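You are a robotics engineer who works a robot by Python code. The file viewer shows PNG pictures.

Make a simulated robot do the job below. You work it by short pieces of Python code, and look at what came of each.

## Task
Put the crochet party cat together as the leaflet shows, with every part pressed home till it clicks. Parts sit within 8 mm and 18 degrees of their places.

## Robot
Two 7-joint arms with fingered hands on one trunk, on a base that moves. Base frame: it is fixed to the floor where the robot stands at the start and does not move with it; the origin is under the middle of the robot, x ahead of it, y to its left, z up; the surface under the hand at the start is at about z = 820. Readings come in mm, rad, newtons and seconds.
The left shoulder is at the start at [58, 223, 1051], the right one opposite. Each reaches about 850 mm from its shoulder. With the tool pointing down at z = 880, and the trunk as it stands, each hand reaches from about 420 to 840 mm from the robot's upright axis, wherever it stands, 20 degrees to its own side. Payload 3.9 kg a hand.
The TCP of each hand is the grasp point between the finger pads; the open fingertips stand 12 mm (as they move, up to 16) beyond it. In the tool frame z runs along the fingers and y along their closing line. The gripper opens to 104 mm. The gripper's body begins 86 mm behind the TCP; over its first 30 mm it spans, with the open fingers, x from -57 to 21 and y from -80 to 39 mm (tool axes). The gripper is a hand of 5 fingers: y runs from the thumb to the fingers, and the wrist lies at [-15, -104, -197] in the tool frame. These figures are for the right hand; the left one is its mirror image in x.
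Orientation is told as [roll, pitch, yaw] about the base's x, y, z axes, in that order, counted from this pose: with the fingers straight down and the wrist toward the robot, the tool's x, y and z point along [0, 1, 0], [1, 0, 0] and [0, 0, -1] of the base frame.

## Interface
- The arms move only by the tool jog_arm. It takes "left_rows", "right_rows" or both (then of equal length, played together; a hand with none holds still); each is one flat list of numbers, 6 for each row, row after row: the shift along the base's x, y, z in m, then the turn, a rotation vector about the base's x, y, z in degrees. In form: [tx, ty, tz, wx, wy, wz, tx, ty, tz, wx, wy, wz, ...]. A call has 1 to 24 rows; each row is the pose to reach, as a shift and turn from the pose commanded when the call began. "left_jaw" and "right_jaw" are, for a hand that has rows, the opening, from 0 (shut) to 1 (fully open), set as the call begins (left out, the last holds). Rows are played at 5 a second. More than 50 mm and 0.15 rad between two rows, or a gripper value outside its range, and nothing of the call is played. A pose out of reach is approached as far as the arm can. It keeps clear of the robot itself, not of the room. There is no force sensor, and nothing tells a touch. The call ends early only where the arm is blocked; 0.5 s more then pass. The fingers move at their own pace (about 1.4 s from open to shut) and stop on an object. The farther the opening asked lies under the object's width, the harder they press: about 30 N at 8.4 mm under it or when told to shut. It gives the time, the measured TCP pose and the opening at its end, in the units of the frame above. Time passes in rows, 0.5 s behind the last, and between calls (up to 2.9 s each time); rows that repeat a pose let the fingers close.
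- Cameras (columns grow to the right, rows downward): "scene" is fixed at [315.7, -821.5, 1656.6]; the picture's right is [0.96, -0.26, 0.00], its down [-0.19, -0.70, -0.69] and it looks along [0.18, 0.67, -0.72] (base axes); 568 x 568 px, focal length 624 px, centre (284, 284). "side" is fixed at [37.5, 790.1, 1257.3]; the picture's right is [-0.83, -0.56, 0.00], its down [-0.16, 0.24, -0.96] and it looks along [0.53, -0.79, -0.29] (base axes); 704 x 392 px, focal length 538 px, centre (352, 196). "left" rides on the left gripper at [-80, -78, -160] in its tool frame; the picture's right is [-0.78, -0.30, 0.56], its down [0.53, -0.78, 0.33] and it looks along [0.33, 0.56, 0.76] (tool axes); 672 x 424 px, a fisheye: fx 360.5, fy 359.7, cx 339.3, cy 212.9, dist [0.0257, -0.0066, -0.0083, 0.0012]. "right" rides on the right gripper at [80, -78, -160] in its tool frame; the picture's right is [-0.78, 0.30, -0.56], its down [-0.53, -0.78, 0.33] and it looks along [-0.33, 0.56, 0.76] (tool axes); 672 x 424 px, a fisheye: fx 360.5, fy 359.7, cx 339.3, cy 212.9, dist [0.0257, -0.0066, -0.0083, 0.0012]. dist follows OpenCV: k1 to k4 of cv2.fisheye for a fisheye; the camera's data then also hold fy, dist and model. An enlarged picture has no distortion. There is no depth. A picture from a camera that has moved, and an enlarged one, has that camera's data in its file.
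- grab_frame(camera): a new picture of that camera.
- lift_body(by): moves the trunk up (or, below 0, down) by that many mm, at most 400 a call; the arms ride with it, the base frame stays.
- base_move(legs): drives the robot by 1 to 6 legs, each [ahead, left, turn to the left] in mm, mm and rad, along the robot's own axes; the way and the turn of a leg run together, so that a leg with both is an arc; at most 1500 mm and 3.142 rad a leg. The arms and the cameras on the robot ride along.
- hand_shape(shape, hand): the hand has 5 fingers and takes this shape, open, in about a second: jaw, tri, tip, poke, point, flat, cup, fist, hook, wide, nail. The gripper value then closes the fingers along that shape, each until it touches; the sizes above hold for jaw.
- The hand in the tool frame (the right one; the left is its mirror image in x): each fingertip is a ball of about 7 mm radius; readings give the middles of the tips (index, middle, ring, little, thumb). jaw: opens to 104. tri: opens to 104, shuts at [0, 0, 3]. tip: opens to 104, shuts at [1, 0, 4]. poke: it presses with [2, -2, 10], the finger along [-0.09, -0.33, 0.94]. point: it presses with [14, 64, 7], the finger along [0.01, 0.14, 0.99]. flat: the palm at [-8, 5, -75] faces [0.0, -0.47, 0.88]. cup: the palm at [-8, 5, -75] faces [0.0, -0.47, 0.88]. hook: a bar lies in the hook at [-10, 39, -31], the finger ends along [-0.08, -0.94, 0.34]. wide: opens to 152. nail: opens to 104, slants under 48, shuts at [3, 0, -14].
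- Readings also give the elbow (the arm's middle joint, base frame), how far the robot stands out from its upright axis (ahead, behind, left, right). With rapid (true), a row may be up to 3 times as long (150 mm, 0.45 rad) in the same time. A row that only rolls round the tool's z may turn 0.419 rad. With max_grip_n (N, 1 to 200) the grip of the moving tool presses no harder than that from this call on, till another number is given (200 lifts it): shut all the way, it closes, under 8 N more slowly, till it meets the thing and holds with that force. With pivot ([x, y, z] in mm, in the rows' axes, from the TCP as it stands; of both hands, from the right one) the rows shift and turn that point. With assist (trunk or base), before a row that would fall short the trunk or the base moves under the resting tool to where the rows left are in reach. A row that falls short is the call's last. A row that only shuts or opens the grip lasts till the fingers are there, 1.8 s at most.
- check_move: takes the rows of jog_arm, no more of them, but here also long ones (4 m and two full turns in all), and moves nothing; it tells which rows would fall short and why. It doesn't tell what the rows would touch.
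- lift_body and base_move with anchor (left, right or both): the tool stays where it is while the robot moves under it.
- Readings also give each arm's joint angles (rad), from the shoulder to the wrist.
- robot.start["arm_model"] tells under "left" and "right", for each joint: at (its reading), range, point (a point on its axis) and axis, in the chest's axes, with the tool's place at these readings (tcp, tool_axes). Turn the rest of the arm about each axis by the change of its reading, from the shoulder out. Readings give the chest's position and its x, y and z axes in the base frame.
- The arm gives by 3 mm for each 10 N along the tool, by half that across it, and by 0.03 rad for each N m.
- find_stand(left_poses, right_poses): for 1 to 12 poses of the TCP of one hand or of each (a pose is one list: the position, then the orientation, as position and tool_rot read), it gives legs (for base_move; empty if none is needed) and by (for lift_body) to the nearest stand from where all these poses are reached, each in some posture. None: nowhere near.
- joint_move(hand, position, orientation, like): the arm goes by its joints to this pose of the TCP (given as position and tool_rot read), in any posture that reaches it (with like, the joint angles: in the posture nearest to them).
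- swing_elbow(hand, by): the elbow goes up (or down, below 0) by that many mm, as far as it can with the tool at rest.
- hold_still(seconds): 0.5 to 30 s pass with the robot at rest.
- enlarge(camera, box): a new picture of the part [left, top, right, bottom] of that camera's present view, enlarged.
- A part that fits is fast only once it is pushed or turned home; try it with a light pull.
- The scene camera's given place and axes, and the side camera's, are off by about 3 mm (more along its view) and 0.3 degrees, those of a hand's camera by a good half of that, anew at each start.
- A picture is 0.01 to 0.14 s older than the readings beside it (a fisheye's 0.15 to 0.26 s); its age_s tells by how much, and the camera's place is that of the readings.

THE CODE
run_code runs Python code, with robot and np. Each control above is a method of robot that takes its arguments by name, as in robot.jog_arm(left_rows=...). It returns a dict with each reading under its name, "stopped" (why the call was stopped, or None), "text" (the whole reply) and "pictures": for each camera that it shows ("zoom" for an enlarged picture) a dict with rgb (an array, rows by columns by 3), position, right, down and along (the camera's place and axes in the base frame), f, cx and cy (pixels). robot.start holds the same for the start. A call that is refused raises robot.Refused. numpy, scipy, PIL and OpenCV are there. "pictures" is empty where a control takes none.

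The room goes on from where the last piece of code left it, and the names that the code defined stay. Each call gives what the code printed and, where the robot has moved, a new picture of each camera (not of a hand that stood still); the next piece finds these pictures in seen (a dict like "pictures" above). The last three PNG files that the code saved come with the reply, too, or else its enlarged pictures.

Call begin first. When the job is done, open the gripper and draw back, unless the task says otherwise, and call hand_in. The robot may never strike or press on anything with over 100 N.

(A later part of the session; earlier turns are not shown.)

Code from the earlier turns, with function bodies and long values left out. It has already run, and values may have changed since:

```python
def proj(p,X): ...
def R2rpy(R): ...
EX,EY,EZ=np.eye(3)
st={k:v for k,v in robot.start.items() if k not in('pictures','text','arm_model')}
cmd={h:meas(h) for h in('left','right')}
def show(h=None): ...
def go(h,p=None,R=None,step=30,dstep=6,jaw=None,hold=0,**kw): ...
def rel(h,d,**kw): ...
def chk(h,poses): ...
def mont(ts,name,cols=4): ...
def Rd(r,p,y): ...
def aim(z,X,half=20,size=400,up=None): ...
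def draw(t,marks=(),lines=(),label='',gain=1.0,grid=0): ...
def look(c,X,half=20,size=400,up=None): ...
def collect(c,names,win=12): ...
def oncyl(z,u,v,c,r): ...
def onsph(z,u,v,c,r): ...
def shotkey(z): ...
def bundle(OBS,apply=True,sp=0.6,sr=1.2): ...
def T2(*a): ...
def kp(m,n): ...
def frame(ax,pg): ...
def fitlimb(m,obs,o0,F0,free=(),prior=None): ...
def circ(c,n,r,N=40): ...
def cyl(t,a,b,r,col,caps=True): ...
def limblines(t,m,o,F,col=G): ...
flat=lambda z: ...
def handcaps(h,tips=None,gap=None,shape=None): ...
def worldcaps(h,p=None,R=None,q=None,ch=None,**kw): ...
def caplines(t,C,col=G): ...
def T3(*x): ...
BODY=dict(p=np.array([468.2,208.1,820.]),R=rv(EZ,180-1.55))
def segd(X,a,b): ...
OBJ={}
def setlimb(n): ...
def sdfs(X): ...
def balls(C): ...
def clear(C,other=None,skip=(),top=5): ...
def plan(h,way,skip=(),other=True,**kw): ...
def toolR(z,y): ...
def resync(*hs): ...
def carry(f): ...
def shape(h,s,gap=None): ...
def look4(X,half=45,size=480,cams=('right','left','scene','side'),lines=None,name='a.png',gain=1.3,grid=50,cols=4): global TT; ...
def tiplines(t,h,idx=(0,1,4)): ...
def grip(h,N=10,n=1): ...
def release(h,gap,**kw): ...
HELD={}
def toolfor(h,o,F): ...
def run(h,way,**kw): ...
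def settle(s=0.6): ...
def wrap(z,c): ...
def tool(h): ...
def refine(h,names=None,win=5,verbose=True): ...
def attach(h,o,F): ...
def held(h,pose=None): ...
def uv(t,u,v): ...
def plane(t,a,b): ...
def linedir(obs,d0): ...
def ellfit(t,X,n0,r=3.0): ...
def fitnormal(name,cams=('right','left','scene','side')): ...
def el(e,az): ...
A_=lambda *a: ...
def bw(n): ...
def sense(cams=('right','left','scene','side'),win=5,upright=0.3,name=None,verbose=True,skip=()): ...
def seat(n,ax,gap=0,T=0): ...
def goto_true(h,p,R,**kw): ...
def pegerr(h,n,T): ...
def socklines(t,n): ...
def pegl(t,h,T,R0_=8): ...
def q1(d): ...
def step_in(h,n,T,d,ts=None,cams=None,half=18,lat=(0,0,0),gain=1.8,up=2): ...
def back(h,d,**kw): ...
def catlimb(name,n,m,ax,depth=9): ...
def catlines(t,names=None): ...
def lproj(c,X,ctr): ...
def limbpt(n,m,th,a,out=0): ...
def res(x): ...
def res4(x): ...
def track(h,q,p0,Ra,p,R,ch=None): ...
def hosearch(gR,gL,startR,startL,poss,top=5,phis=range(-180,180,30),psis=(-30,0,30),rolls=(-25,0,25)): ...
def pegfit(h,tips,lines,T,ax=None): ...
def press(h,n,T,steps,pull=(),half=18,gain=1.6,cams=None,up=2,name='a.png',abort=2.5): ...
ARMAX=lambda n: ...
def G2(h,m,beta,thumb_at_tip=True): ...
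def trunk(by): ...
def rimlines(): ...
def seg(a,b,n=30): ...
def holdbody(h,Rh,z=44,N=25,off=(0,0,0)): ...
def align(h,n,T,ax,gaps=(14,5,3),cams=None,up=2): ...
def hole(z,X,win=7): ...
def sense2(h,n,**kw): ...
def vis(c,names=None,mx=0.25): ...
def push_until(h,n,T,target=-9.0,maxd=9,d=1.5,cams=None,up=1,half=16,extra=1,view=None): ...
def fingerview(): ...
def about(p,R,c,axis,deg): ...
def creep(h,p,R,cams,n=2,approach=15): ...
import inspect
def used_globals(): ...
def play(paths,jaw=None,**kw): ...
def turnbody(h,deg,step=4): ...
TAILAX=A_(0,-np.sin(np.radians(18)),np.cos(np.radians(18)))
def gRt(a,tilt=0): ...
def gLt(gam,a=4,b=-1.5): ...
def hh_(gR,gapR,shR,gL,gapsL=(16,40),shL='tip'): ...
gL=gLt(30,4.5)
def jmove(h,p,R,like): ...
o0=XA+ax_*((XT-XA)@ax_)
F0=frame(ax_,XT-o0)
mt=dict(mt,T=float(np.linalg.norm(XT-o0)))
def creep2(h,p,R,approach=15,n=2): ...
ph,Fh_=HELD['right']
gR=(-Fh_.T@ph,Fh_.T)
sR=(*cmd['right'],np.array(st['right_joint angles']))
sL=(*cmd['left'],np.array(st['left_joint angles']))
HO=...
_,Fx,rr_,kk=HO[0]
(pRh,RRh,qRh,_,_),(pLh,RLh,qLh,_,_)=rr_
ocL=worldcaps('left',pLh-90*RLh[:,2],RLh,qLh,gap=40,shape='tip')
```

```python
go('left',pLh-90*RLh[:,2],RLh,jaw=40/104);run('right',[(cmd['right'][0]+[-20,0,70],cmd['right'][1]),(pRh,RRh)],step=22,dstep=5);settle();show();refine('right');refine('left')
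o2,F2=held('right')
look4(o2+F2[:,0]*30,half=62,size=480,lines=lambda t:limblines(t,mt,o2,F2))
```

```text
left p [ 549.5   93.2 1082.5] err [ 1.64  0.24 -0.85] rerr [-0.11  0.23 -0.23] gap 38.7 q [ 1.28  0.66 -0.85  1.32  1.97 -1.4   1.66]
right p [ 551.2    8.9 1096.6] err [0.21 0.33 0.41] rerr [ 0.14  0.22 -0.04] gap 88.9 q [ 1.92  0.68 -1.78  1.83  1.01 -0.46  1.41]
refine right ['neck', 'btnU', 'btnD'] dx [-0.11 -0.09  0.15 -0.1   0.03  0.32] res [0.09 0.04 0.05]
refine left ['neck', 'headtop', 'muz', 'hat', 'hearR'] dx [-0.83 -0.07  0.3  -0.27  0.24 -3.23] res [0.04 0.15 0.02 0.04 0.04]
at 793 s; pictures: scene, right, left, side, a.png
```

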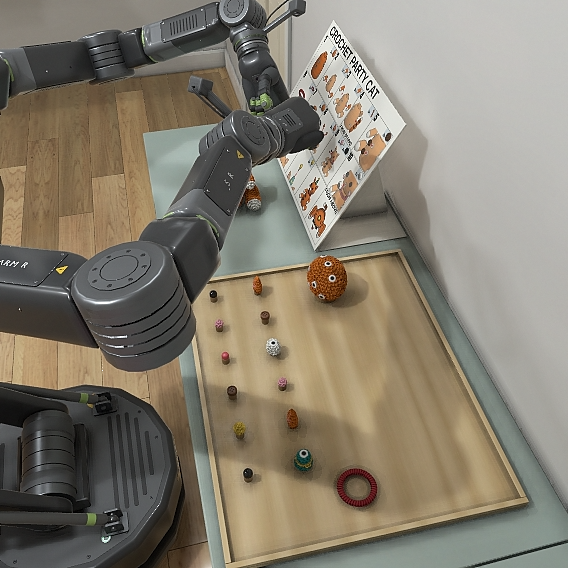

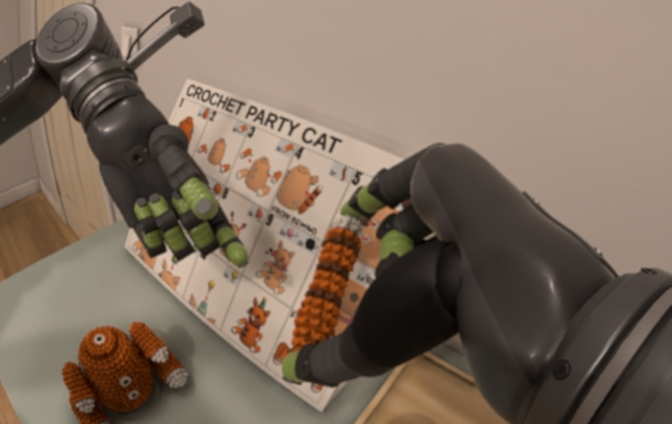

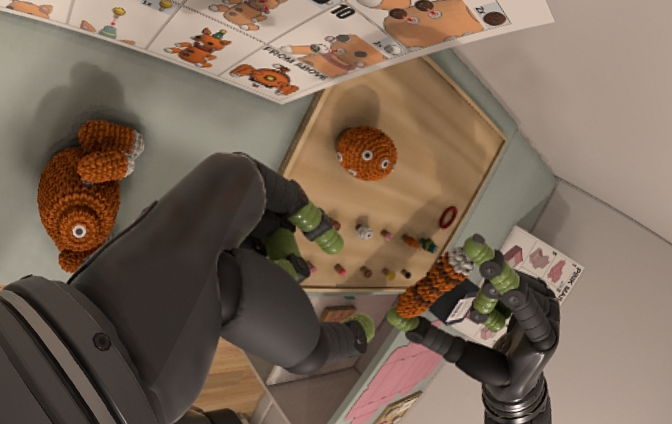

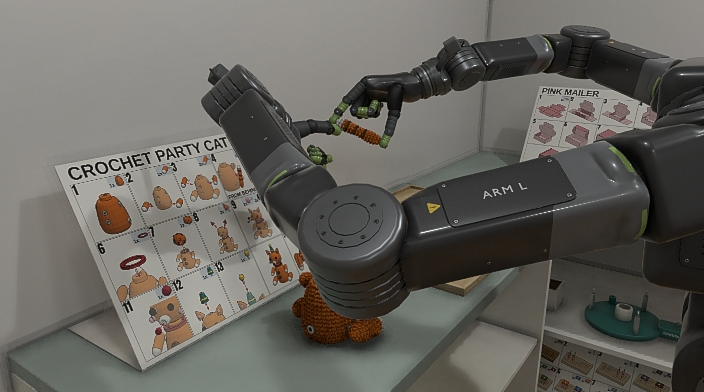

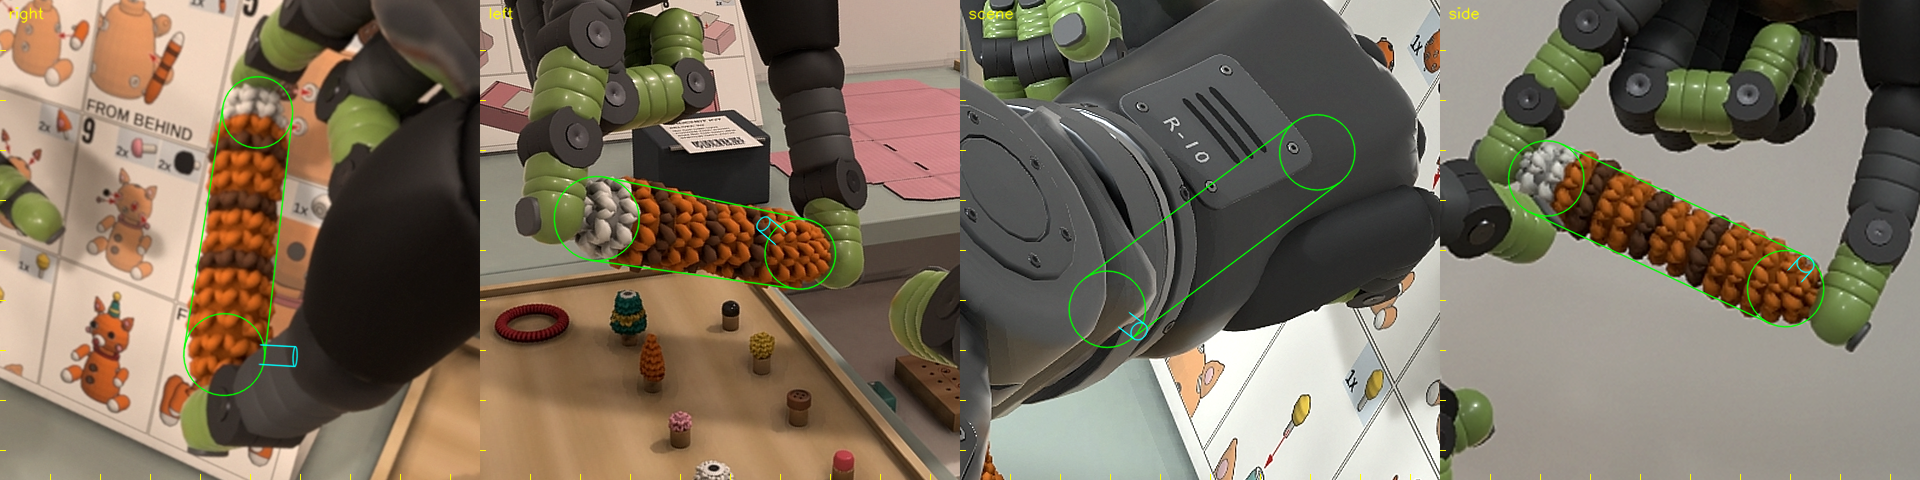

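```python
pLh,RLh=o2+F2@gL[0],F2@gL[1]
plan('left',[(pLh-25*RLh[:,2],RLh),(pLh,RLh)])
goto_true('left',pLh-25*RLh[:,2],RLh,step=15);settle();refine('left');refine('right');o2,F2=held('right')
look4(o2,half=40,size=480,cams=('right','left','side'),lines=lambda t:limblines(t,mt,o2,F2)+tiplines(t,'left',(0,4)),name='b.png')
pLh,RLh=o2+F2@gL[0],F2@gL[1]
goto_true('left',pLh,RLh,step=6);settle();refine('left');refine('right');o2,F2=held('right')
print('left tips in tail frame',[F2.T@(tool('left')[0]+tool('left')[1]@np.array(st['left_fingertips'][i])-o2) for i in(0,4)])
look4(o2,half=40,size=480,cams=('right','left','side'),lines=lambda t:limblines(t,mt,o2,F2)+tiplines(t,'left',(0,4)))
```

```text
left [ 531.4    29.48 1082.53] ik True mg 0.65 [(30.9, 'OTHER', 't0'), (127.7, 'body', 'palm'), (129.1, 'leaflet', 'f0'), (131.8, 'cat_armL', 'palm')]
left [ 524.93    5.34 1081.96] ik True mg 0.76 [(8.5, 'OTHER', 't4'), (142.3, 'leaflet', 'f0'), (149.9, 'body', 'palm'), (156.6, 'cat_armL', 'palm')]
every row is in reach
refine left ['neck', 'headtop', 'muz', 'hearR'] dx [-1.12  0.56  0.09  0.22  0.6  -3.63] res [0.06 0.11 0.02 0.01]
refine right ['neck', 'btnU', 'btnD'] dx [ 0.29 -0.42 -0.04 -0.73 -0.53  0.02] res [0.07 0.03 0.06]
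refine left ['headtop', 'muz', 'hat', 'hearR'] dx [-1.18 -0.59  0.71 -1.04  0.8  -3.92] res [0.05 0.02 0.04 0.06]
refine right ['neck', 'btnU', 'btnD'] dx [ 0.36 -0.15  0.11 -0.21 -0.67 -0.09] res [0.07 0.03 0.06]
left tips in tail frame [array([ 4.43,  0.78, 26.38]), array([  4.79,  -0.27, -29.13])]
at 797 s; pictures: scene, left, side, b.png, a.png
```

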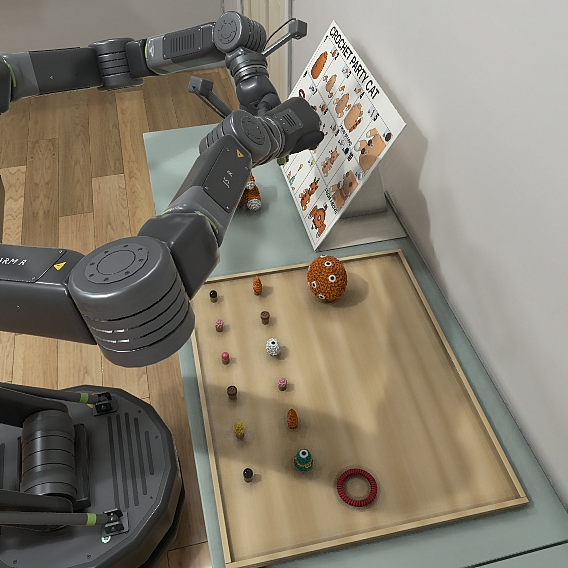

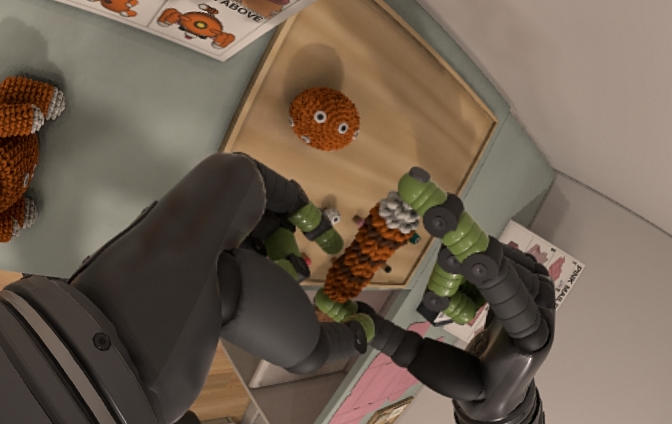

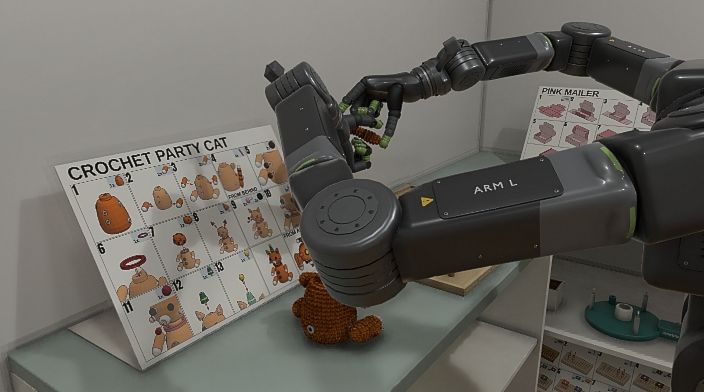

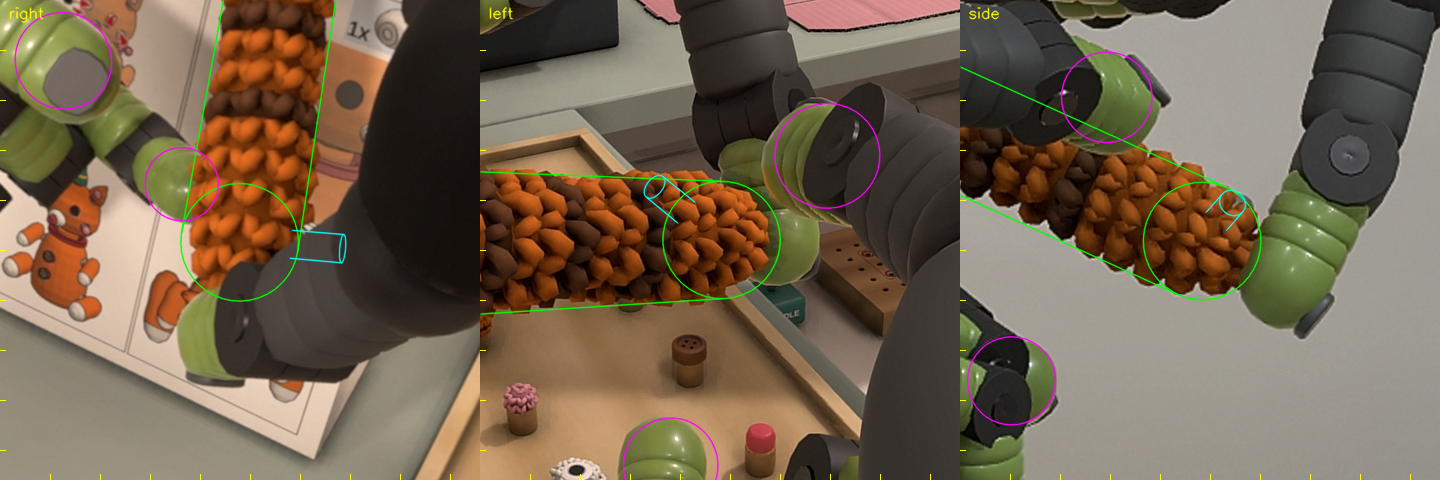

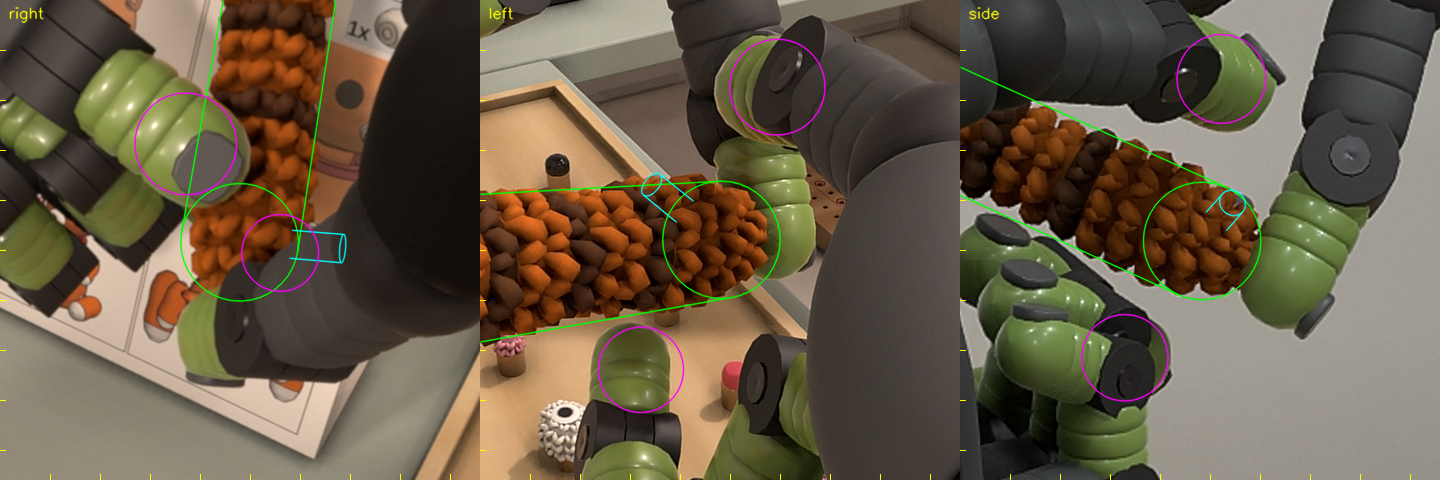

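```python
rel('left',F2@A_(0,-1.6,1.4));settle();refine('left',verbose=False);refine('right',verbose=False);o2,F2=held('right')
print('left tips in tail frame',[F2.T@(tool('left')[0]+tool('left')[1]@np.array(st['left_fingertips'][i])-o2) for i in(0,4)])
grip('left',5);grip('left',20);settle();refine('left',verbose=False);refine('right',verbose=False);o2,F2=held('right')
print('left tips in tail frame',[F2.T@(tool('left')[0]+tool('left')[1]@np.array(st['left_fingertips'][i])-o2) for i in(0,4)]);show()
look4(o2,half=40,size=480,cams=('right','left','side'),lines=lambda t:limblines(t,mt,o2,F2)+tiplines(t,'left',(0,4)))
```

```text
left tips in tail frame [array([ 4.79, -1.07, 27.93]), array([  5.22,  -2.11, -27.57])]
left gap 11.0 [[-0.9, 12.3, 3.8], [7.1, -2.6, -56.3], [25.5, -6.2, -63.2], [36.5, -5.3, -68.7], [-0.2, -15.5, 3.4]]
left gap 8.4 [[-0.9, 12.3, 3.8], [7.8, -1.7, -58.0], [24.8, -3.1, -64.6], [36.8, -6.2, -70.0], [0.3, -13.7, 3.4]]
left tips in tail frame [array([ 5.28, -0.89, 13.43]), array([  4.35,  -1.83, -12.57])]
left p [ 527.4    5.5 1080.3] err [ 2.51 -0.82 -0.86] rerr [-0.02 -0.14 -0.02] gap 8.4 q [ 1.3   0.57 -0.94  1.48  1.87 -1.24  1.86]
right p [ 551.2    8.2 1097. ] err [ 0.21 -0.37  0.81] rerr [0.21 0.37 0.06] gap 88.7 q [ 1.96  0.68 -1.81  1.83  1.01 -0.44  1.44]
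at 802 s; pictures: scene, left, side, a.png
```

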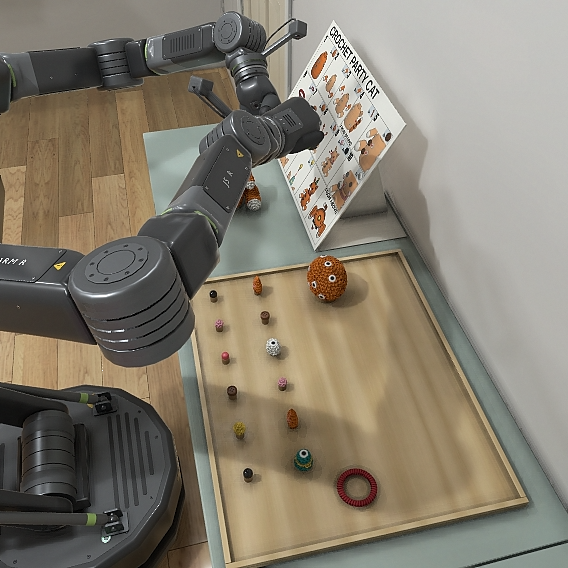

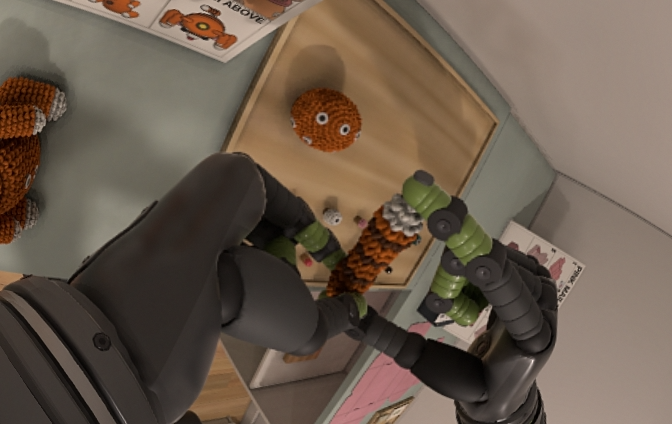

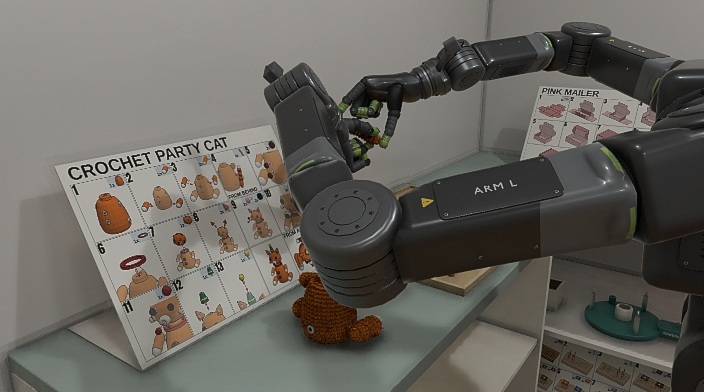

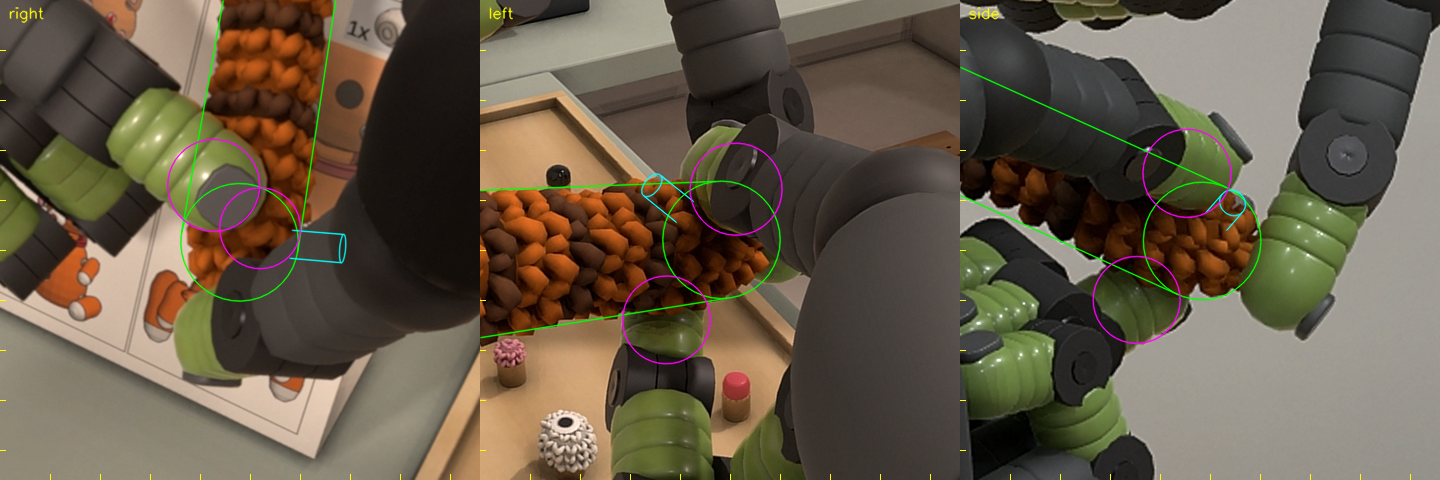

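```python
attach('left',o2,F2)
release('right',104);settle();print(st['left_finger_gap'],st['right_finger_gap'])
plan('right',[(cmd['right'][0]-60*cmd['right'][1][:,2],cmd['right'][1])])
back('right',25,step=6);back('right',45,step=15);settle();refine('left',verbose=False);refine('right',verbose=False);o2,F2=held('left')
look4(o2+F2[:,0]*30,half=60,size=480,lines=lambda t:limblines(t,mt,o2,F2));print(st['left_finger_gap'])
```

```text
8.4 94.4
right [ 541.26  -27.75 1142.95] ik True mg 0.66 [(17.6, 'OTHER', 't4'), (154.5, 'leaflet', 't0'), (203.5, 'head', 't4'), (203.6, 'wall', 't0')]
every row is in reach
8.4
at 818 s; pictures: scene, right, side, a.png
```

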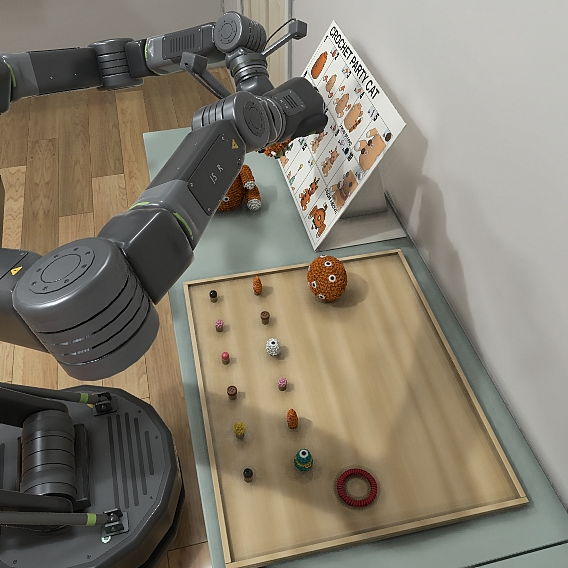

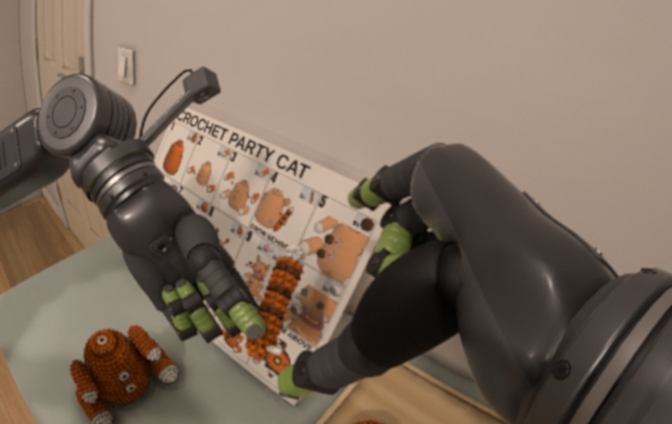

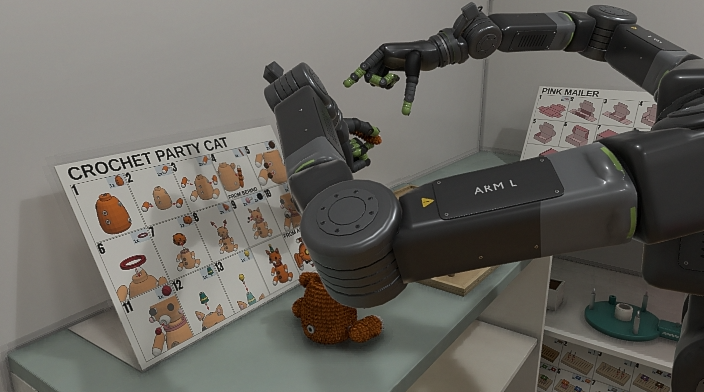

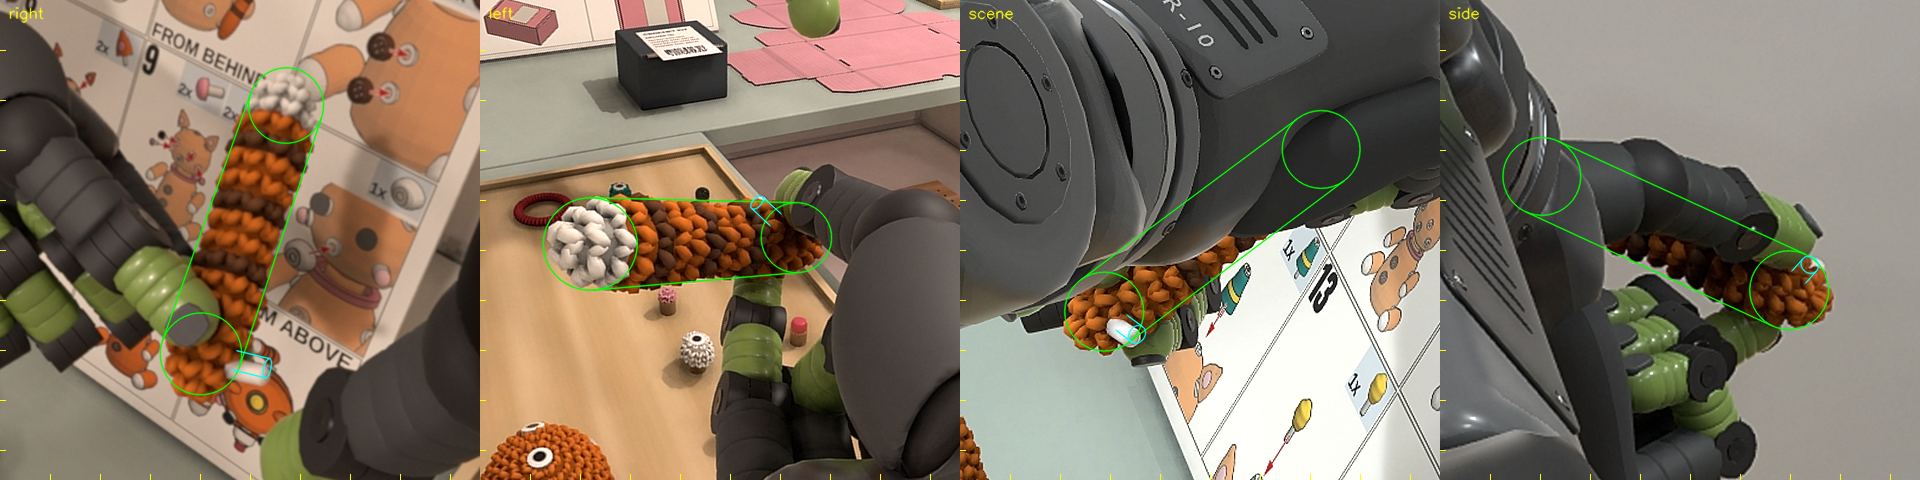

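```python
pI,RI=toolfor('left',*seat('tail',BODY['R']@TAILAX,30,mt['T']));print(pI,np.degrees(R2rpy(RI)))
pl,Rl=cmd['left']
for mid in [(A_(470,330,920),Rd(-10,-18,-10)),(A_(450,330,900),Rd(0,-25,-20)),(A_(450,330,900),Rd(-10,-30,0))]:
    wayL=[(pl-60*Rl[:,2],Rl),([490,220,1060],Rd(-25,10,-10)),mid,(pI+[0,20,25],RI),(pI,RI)]
    q=np.array(st['left_joint angles']);p0_,Ra=cmd['left']
    for p,R in wayL:
        q,ok,mg=track('left',q,p0_,Ra,np.asarray(p,float),R);p0_,Ra=np.asarray(p,float),R;print(q,ok,'%.2f'%mg)
    print(chk('left',[(np.asarray(p,float),R) for p,R in wayL]).split('\n')[0])
```

```text
[476.16 302.76 854.07] [-58.93 -18.19  -4.27]
[ 1.29  0.65 -0.9   1.4   1.95 -1.33  1.74] True 0.68
[ 1.37  0.99 -0.9   1.76  1.56 -1.43  0.73] True 0.52
[ 0.79  1.51 -0.97  2.08  0.99 -0.47  0.71] True 0.44
[ 0.33  1.21 -0.6   1.49  2.86 -0.7  -0.84] True 0.00
[ 0.32  1.15 -0.62  1.49  2.84 -0.67 -0.88] True 0.02
every row is in reach
[ 1.29  0.65 -0.9   1.4   1.95 -1.33  1.74] True 0.68
[ 1.37  0.99 -0.9   1.76  1.56 -1.43  0.73] True 0.52
[ 0.79  1.58 -1.15  2.14  0.36 -0.28  1.08] True 0.37
[ 0.94  1.33 -1.42  1.49  0.22  0.7   1.95] True 0.57
[ 0.89  1.28 -1.42  1.49  0.27  0.66  1.86] True 1.03
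every row is in reach
[ 1.29  0.65 -0.9   1.4   1.95 -1.33  1.74] True 0.68
[ 1.37  0.99 -0.9   1.76  1.56 -1.43  0.73] True 0.52
[ 0.64  1.57 -1.1   2.23 -0.23 -0.54  1.86] True 0.28
[ 0.26  1.17 -0.47  1.49 -0.4   0.72  2.38] True 0.48
[ 0.26  1.11 -0.5   1.49 -0.43  0.69  2.35] True 0.65
every row is in reach
at 821 s; pictures: scene, side
```

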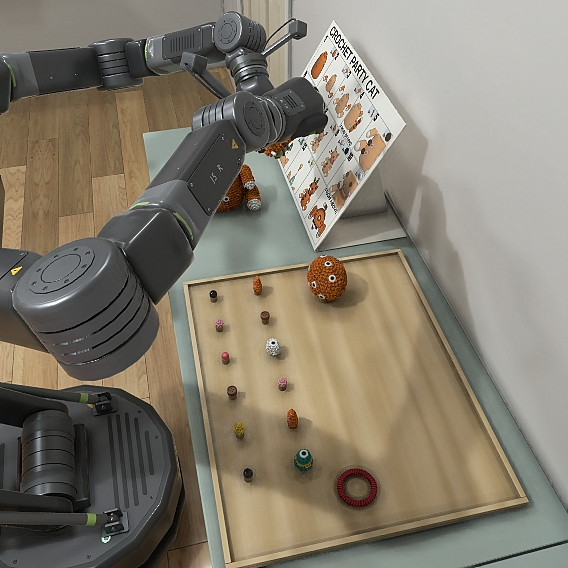

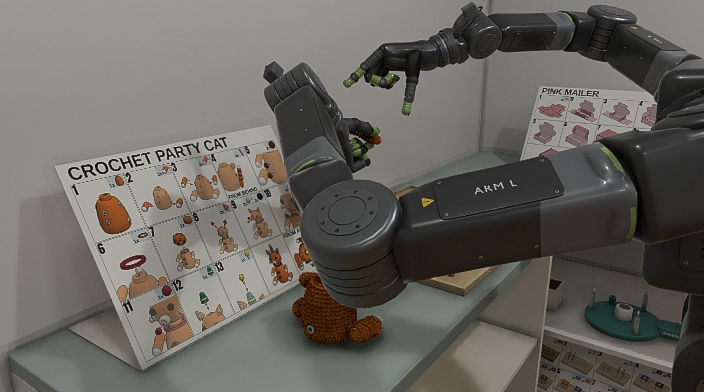

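```python
wayL=[(pl-60*Rl[:,2],Rl),([490,240,1060],Rd(-25,10,-10)),([470,350,980],Rd(-10,-15,-10)),(A_(460,355,895),Rd(-8,-30,-8))]
plan('left',wayL);run('left',wayL,step=22,dstep=5);settle();show('left');print(st['left_elbow'])
plan('left',[(pI+[0,30,25],RI),(pI,RI)])
```

```text
left [ 539.96   64.38 1082.62] ik True mg 0.68 [(70.8, 'OTHER', 't4'), (128.5, 'body', 'palm'), (133.4, 'cat_armL', 'palm'), (135.2, 'leaflet', 'palm')]
left [ 490.  240. 1060.] ik True mg 0.51 [(124.4, 'OTHER', 't4'), (128.8, 'body', 't0'), (133.1, 'cat_armL', 'palm'), (138.3, 'leaflet', 'palm')]
left [470. 350. 980.] ik True mg 0.47 [(111.6, 'body', 't0'), (130.3, 'cat_armL', 't0'), (132.2, 'cat_armR', 't4'), (145.6, 'table', 't4')]
left [460. 355. 895.] ik True mg 0.41 [(57.6, 'table', 't4'), (99.9, 'body', 't0'), (126.1, 'cat_armR', 't4'), (130.6, 'cat_armL', 'f0')]
every row is in reach
left p [462.8 355.8 894.4] err [ 2.8  0.8 -0.6] rerr [0.19 0.07 0.03] gap 8.3 q [ 0.8   1.59 -1.23  2.09 -0.33 -0.28  1.9 ]
[39.5, 548.3, 1140.9]
left [476.16 332.76 879.07] ik True mg 0.36 [(43.5, 'table', 'f3'), (75.0, 'body', 't0'), (107.3, 'cat_armL', 't0'), (107.7, 'cat_armR', 't4')]
left [476.16 302.76 854.07] ik True mg 0.42 [(18.5, 'table', 'f3'), (41.9, 'body', 't0'), (79.5, 'cat_legR', 't4'), (80.5, 'cat_legL', 't0')]
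every row is in reach
at 832 s; pictures: scene, left, side
```

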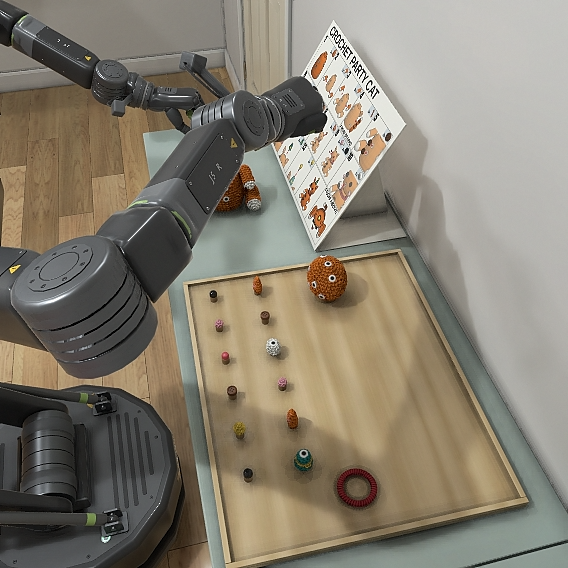

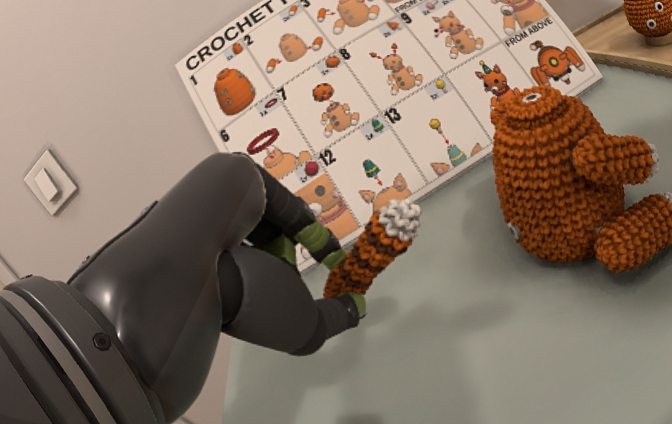

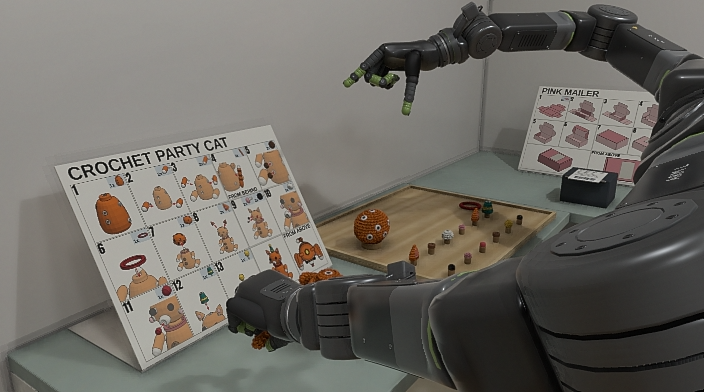

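```python
run('left',[(pI+[0,30,25],RI),(pI+[0,15,6],RI)],step=15,dstep=4);settle();show('left')
shape('right','tri',56)
c0=BODY['p']+[0,0,98.5]
pv,Rv=A_(470,170,1010),Rd(10,-25,0)
plan('right',[(pv,Rv)]);go('right',pv,Rv,step=25);settle();sense();o2,F2=held('left')
look4(o2+F2[:,1]*12,half=22,size=480,lines=lambda t:limblines(t,mt,o2,F2),gain=1.7)
```

```text
left p [478.2 317.7 860. ] err [ 2.04 -0.06 -0.07] rerr [ 0.32  0.17 -0.15] gap 8.3 q [ 0.23  1.08 -0.4   1.45 -0.53  0.75  2.43]
right [ 470.  170. 1010.] ik True mg 0.28 [(70.8, 'body', 't4'), (83.8, 'cat_armR', 't4'), (107.4, 'cat_armL', 't4'), (130.5, 'cat_legR', 't4')]
every row is in reach
seen right:neck left:tail scene:neck scene:btnU scene:btnD side:neck side:tail +6 static
body [470.53 208.28 820.08] rpy [ -0.04  -0.03 -94.09] moved [ 0.02 -0.13  0.02 -0.03  0.03 -0.12] {'right': [0.78, -0.67, 1.31], 'left': [1.75, -0.62, -0.92]}
at 847 s; pictures: scene, right, left, side, z.png, a.png
```

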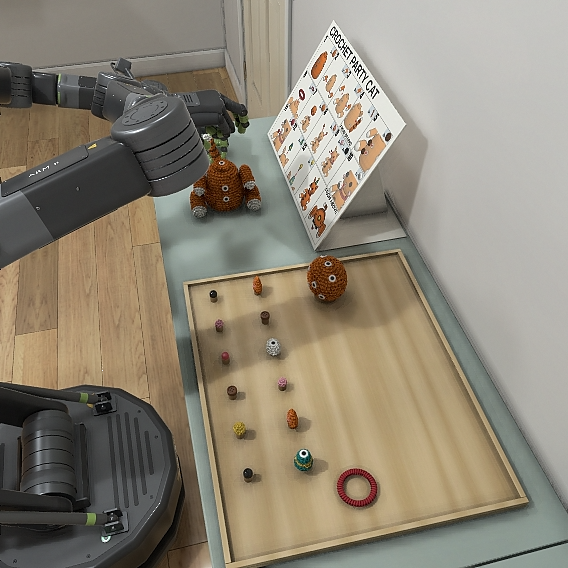

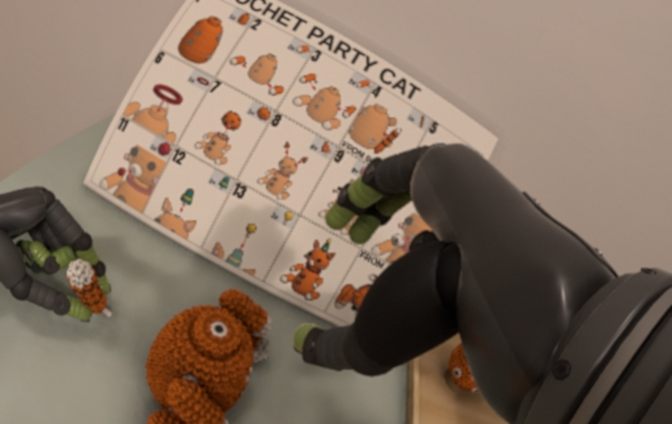

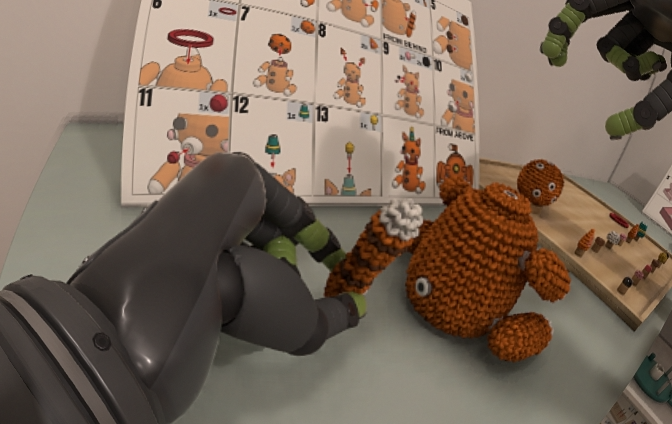

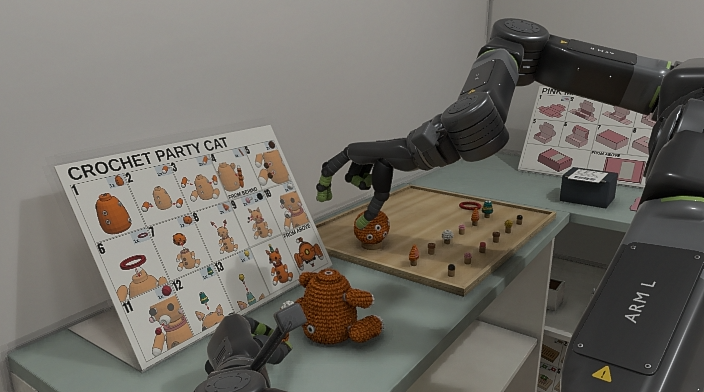

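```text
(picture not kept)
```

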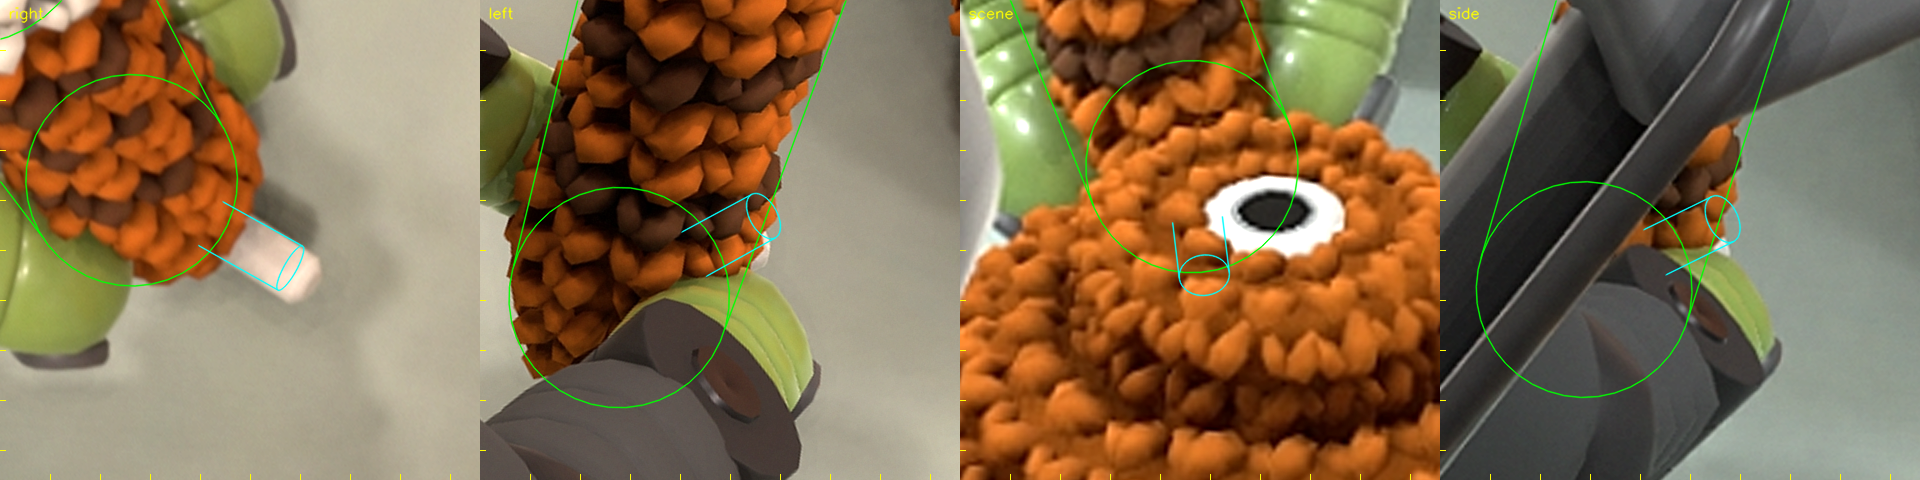

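```python
rel('left',[25,10,45],step=15);settle();sense(verbose=False);o2,F2=held('left')
look4(o2+F2[:,1]*12,half=22,size=480,lines=lambda t:pegl(t,'left',mt['T']),gain=1.5,name='a.png');TA=dict(TT)
look4(o2+F2[:,0]*35,half=55,size=480,lines=lambda t:limblines(t,mt,o2,F2),gain=1.5,name='b.png');TB=dict(TT)
```

```text
at 849 s; pictures: scene, left, side, z.png, a.png, b.png
```

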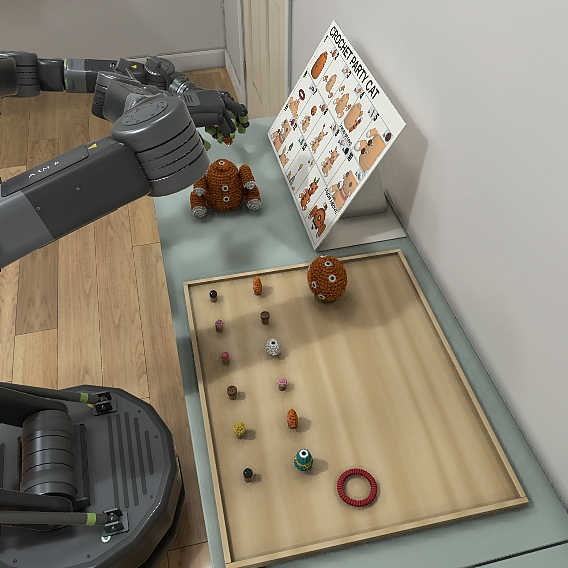

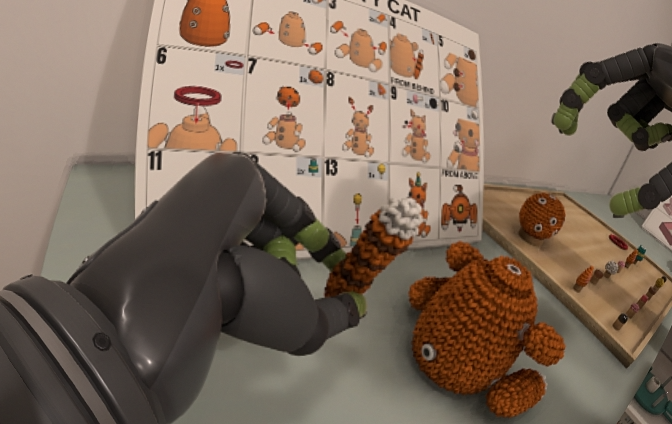

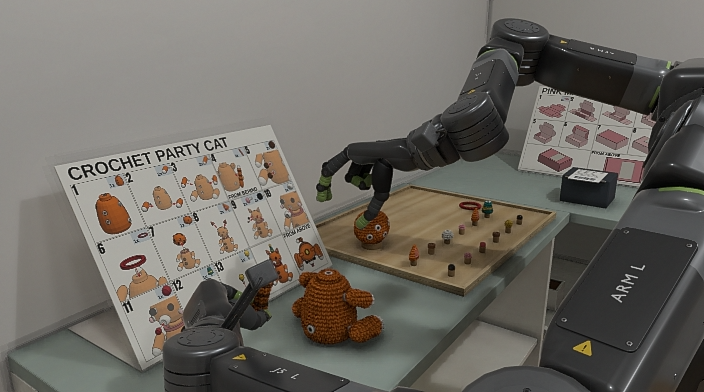

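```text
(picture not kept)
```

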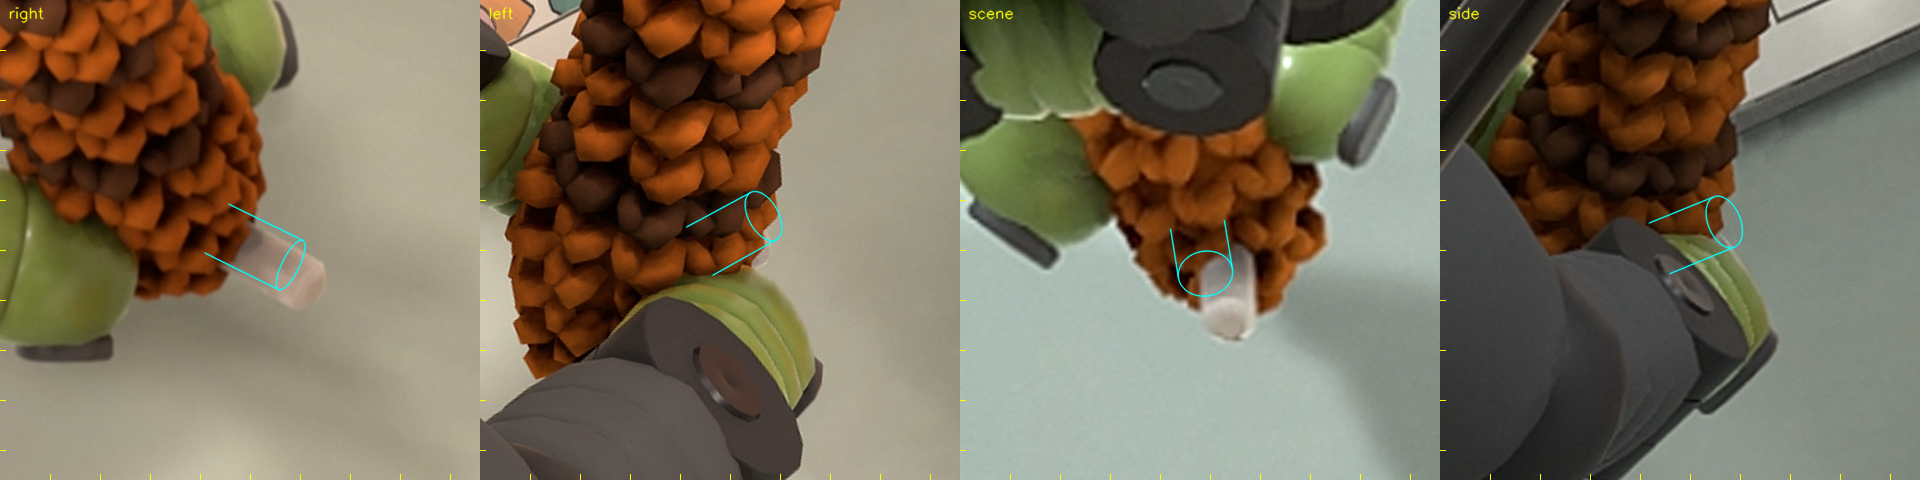

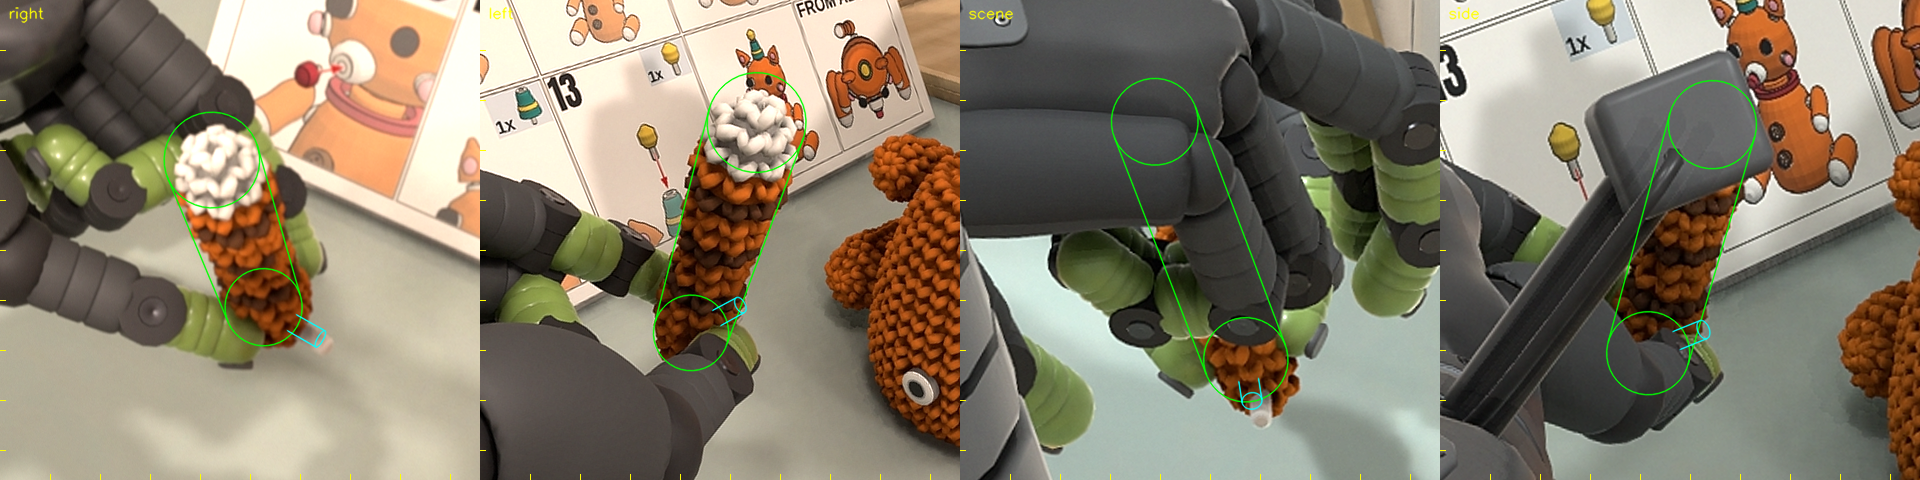

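```python
XT=T2((TA['right'],311,288),(TA['scene'],269,320));XB=T2((TB['right'],217,171),(TB['left'],275,136));print(XT,XB)
print('tip in model frame',F2.T@(XT-o2),'B',F2.T@(XB-o2))
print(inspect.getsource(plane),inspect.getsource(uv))
print('left proj of tip',proj(TA['left'],XT),proj(TA['side'],XT))
z1=robot.grab_frame(camera='left')['pictures']['left']['rgb'].copy()
t1=look('left',o2+F2[:,0]*35,45,500,EZ);settle(6);t2=look('left',o2+F2[:,0]*35,45,500,EZ)
mont([draw(t,lines=limblines(t,mt,o2,F2),gain=1.4) for t in(t1,t2)],'a.png');print(st['left_fingertips'])
```

```text
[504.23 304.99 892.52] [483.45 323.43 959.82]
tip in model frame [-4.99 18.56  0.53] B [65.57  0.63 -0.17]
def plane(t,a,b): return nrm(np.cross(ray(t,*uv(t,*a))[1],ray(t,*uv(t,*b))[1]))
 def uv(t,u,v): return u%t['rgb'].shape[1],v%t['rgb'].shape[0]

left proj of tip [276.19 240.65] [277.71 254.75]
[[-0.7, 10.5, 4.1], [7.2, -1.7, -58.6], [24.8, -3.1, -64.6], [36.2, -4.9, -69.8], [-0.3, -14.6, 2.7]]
at 855 s; pictures: scene, side, a.png
```

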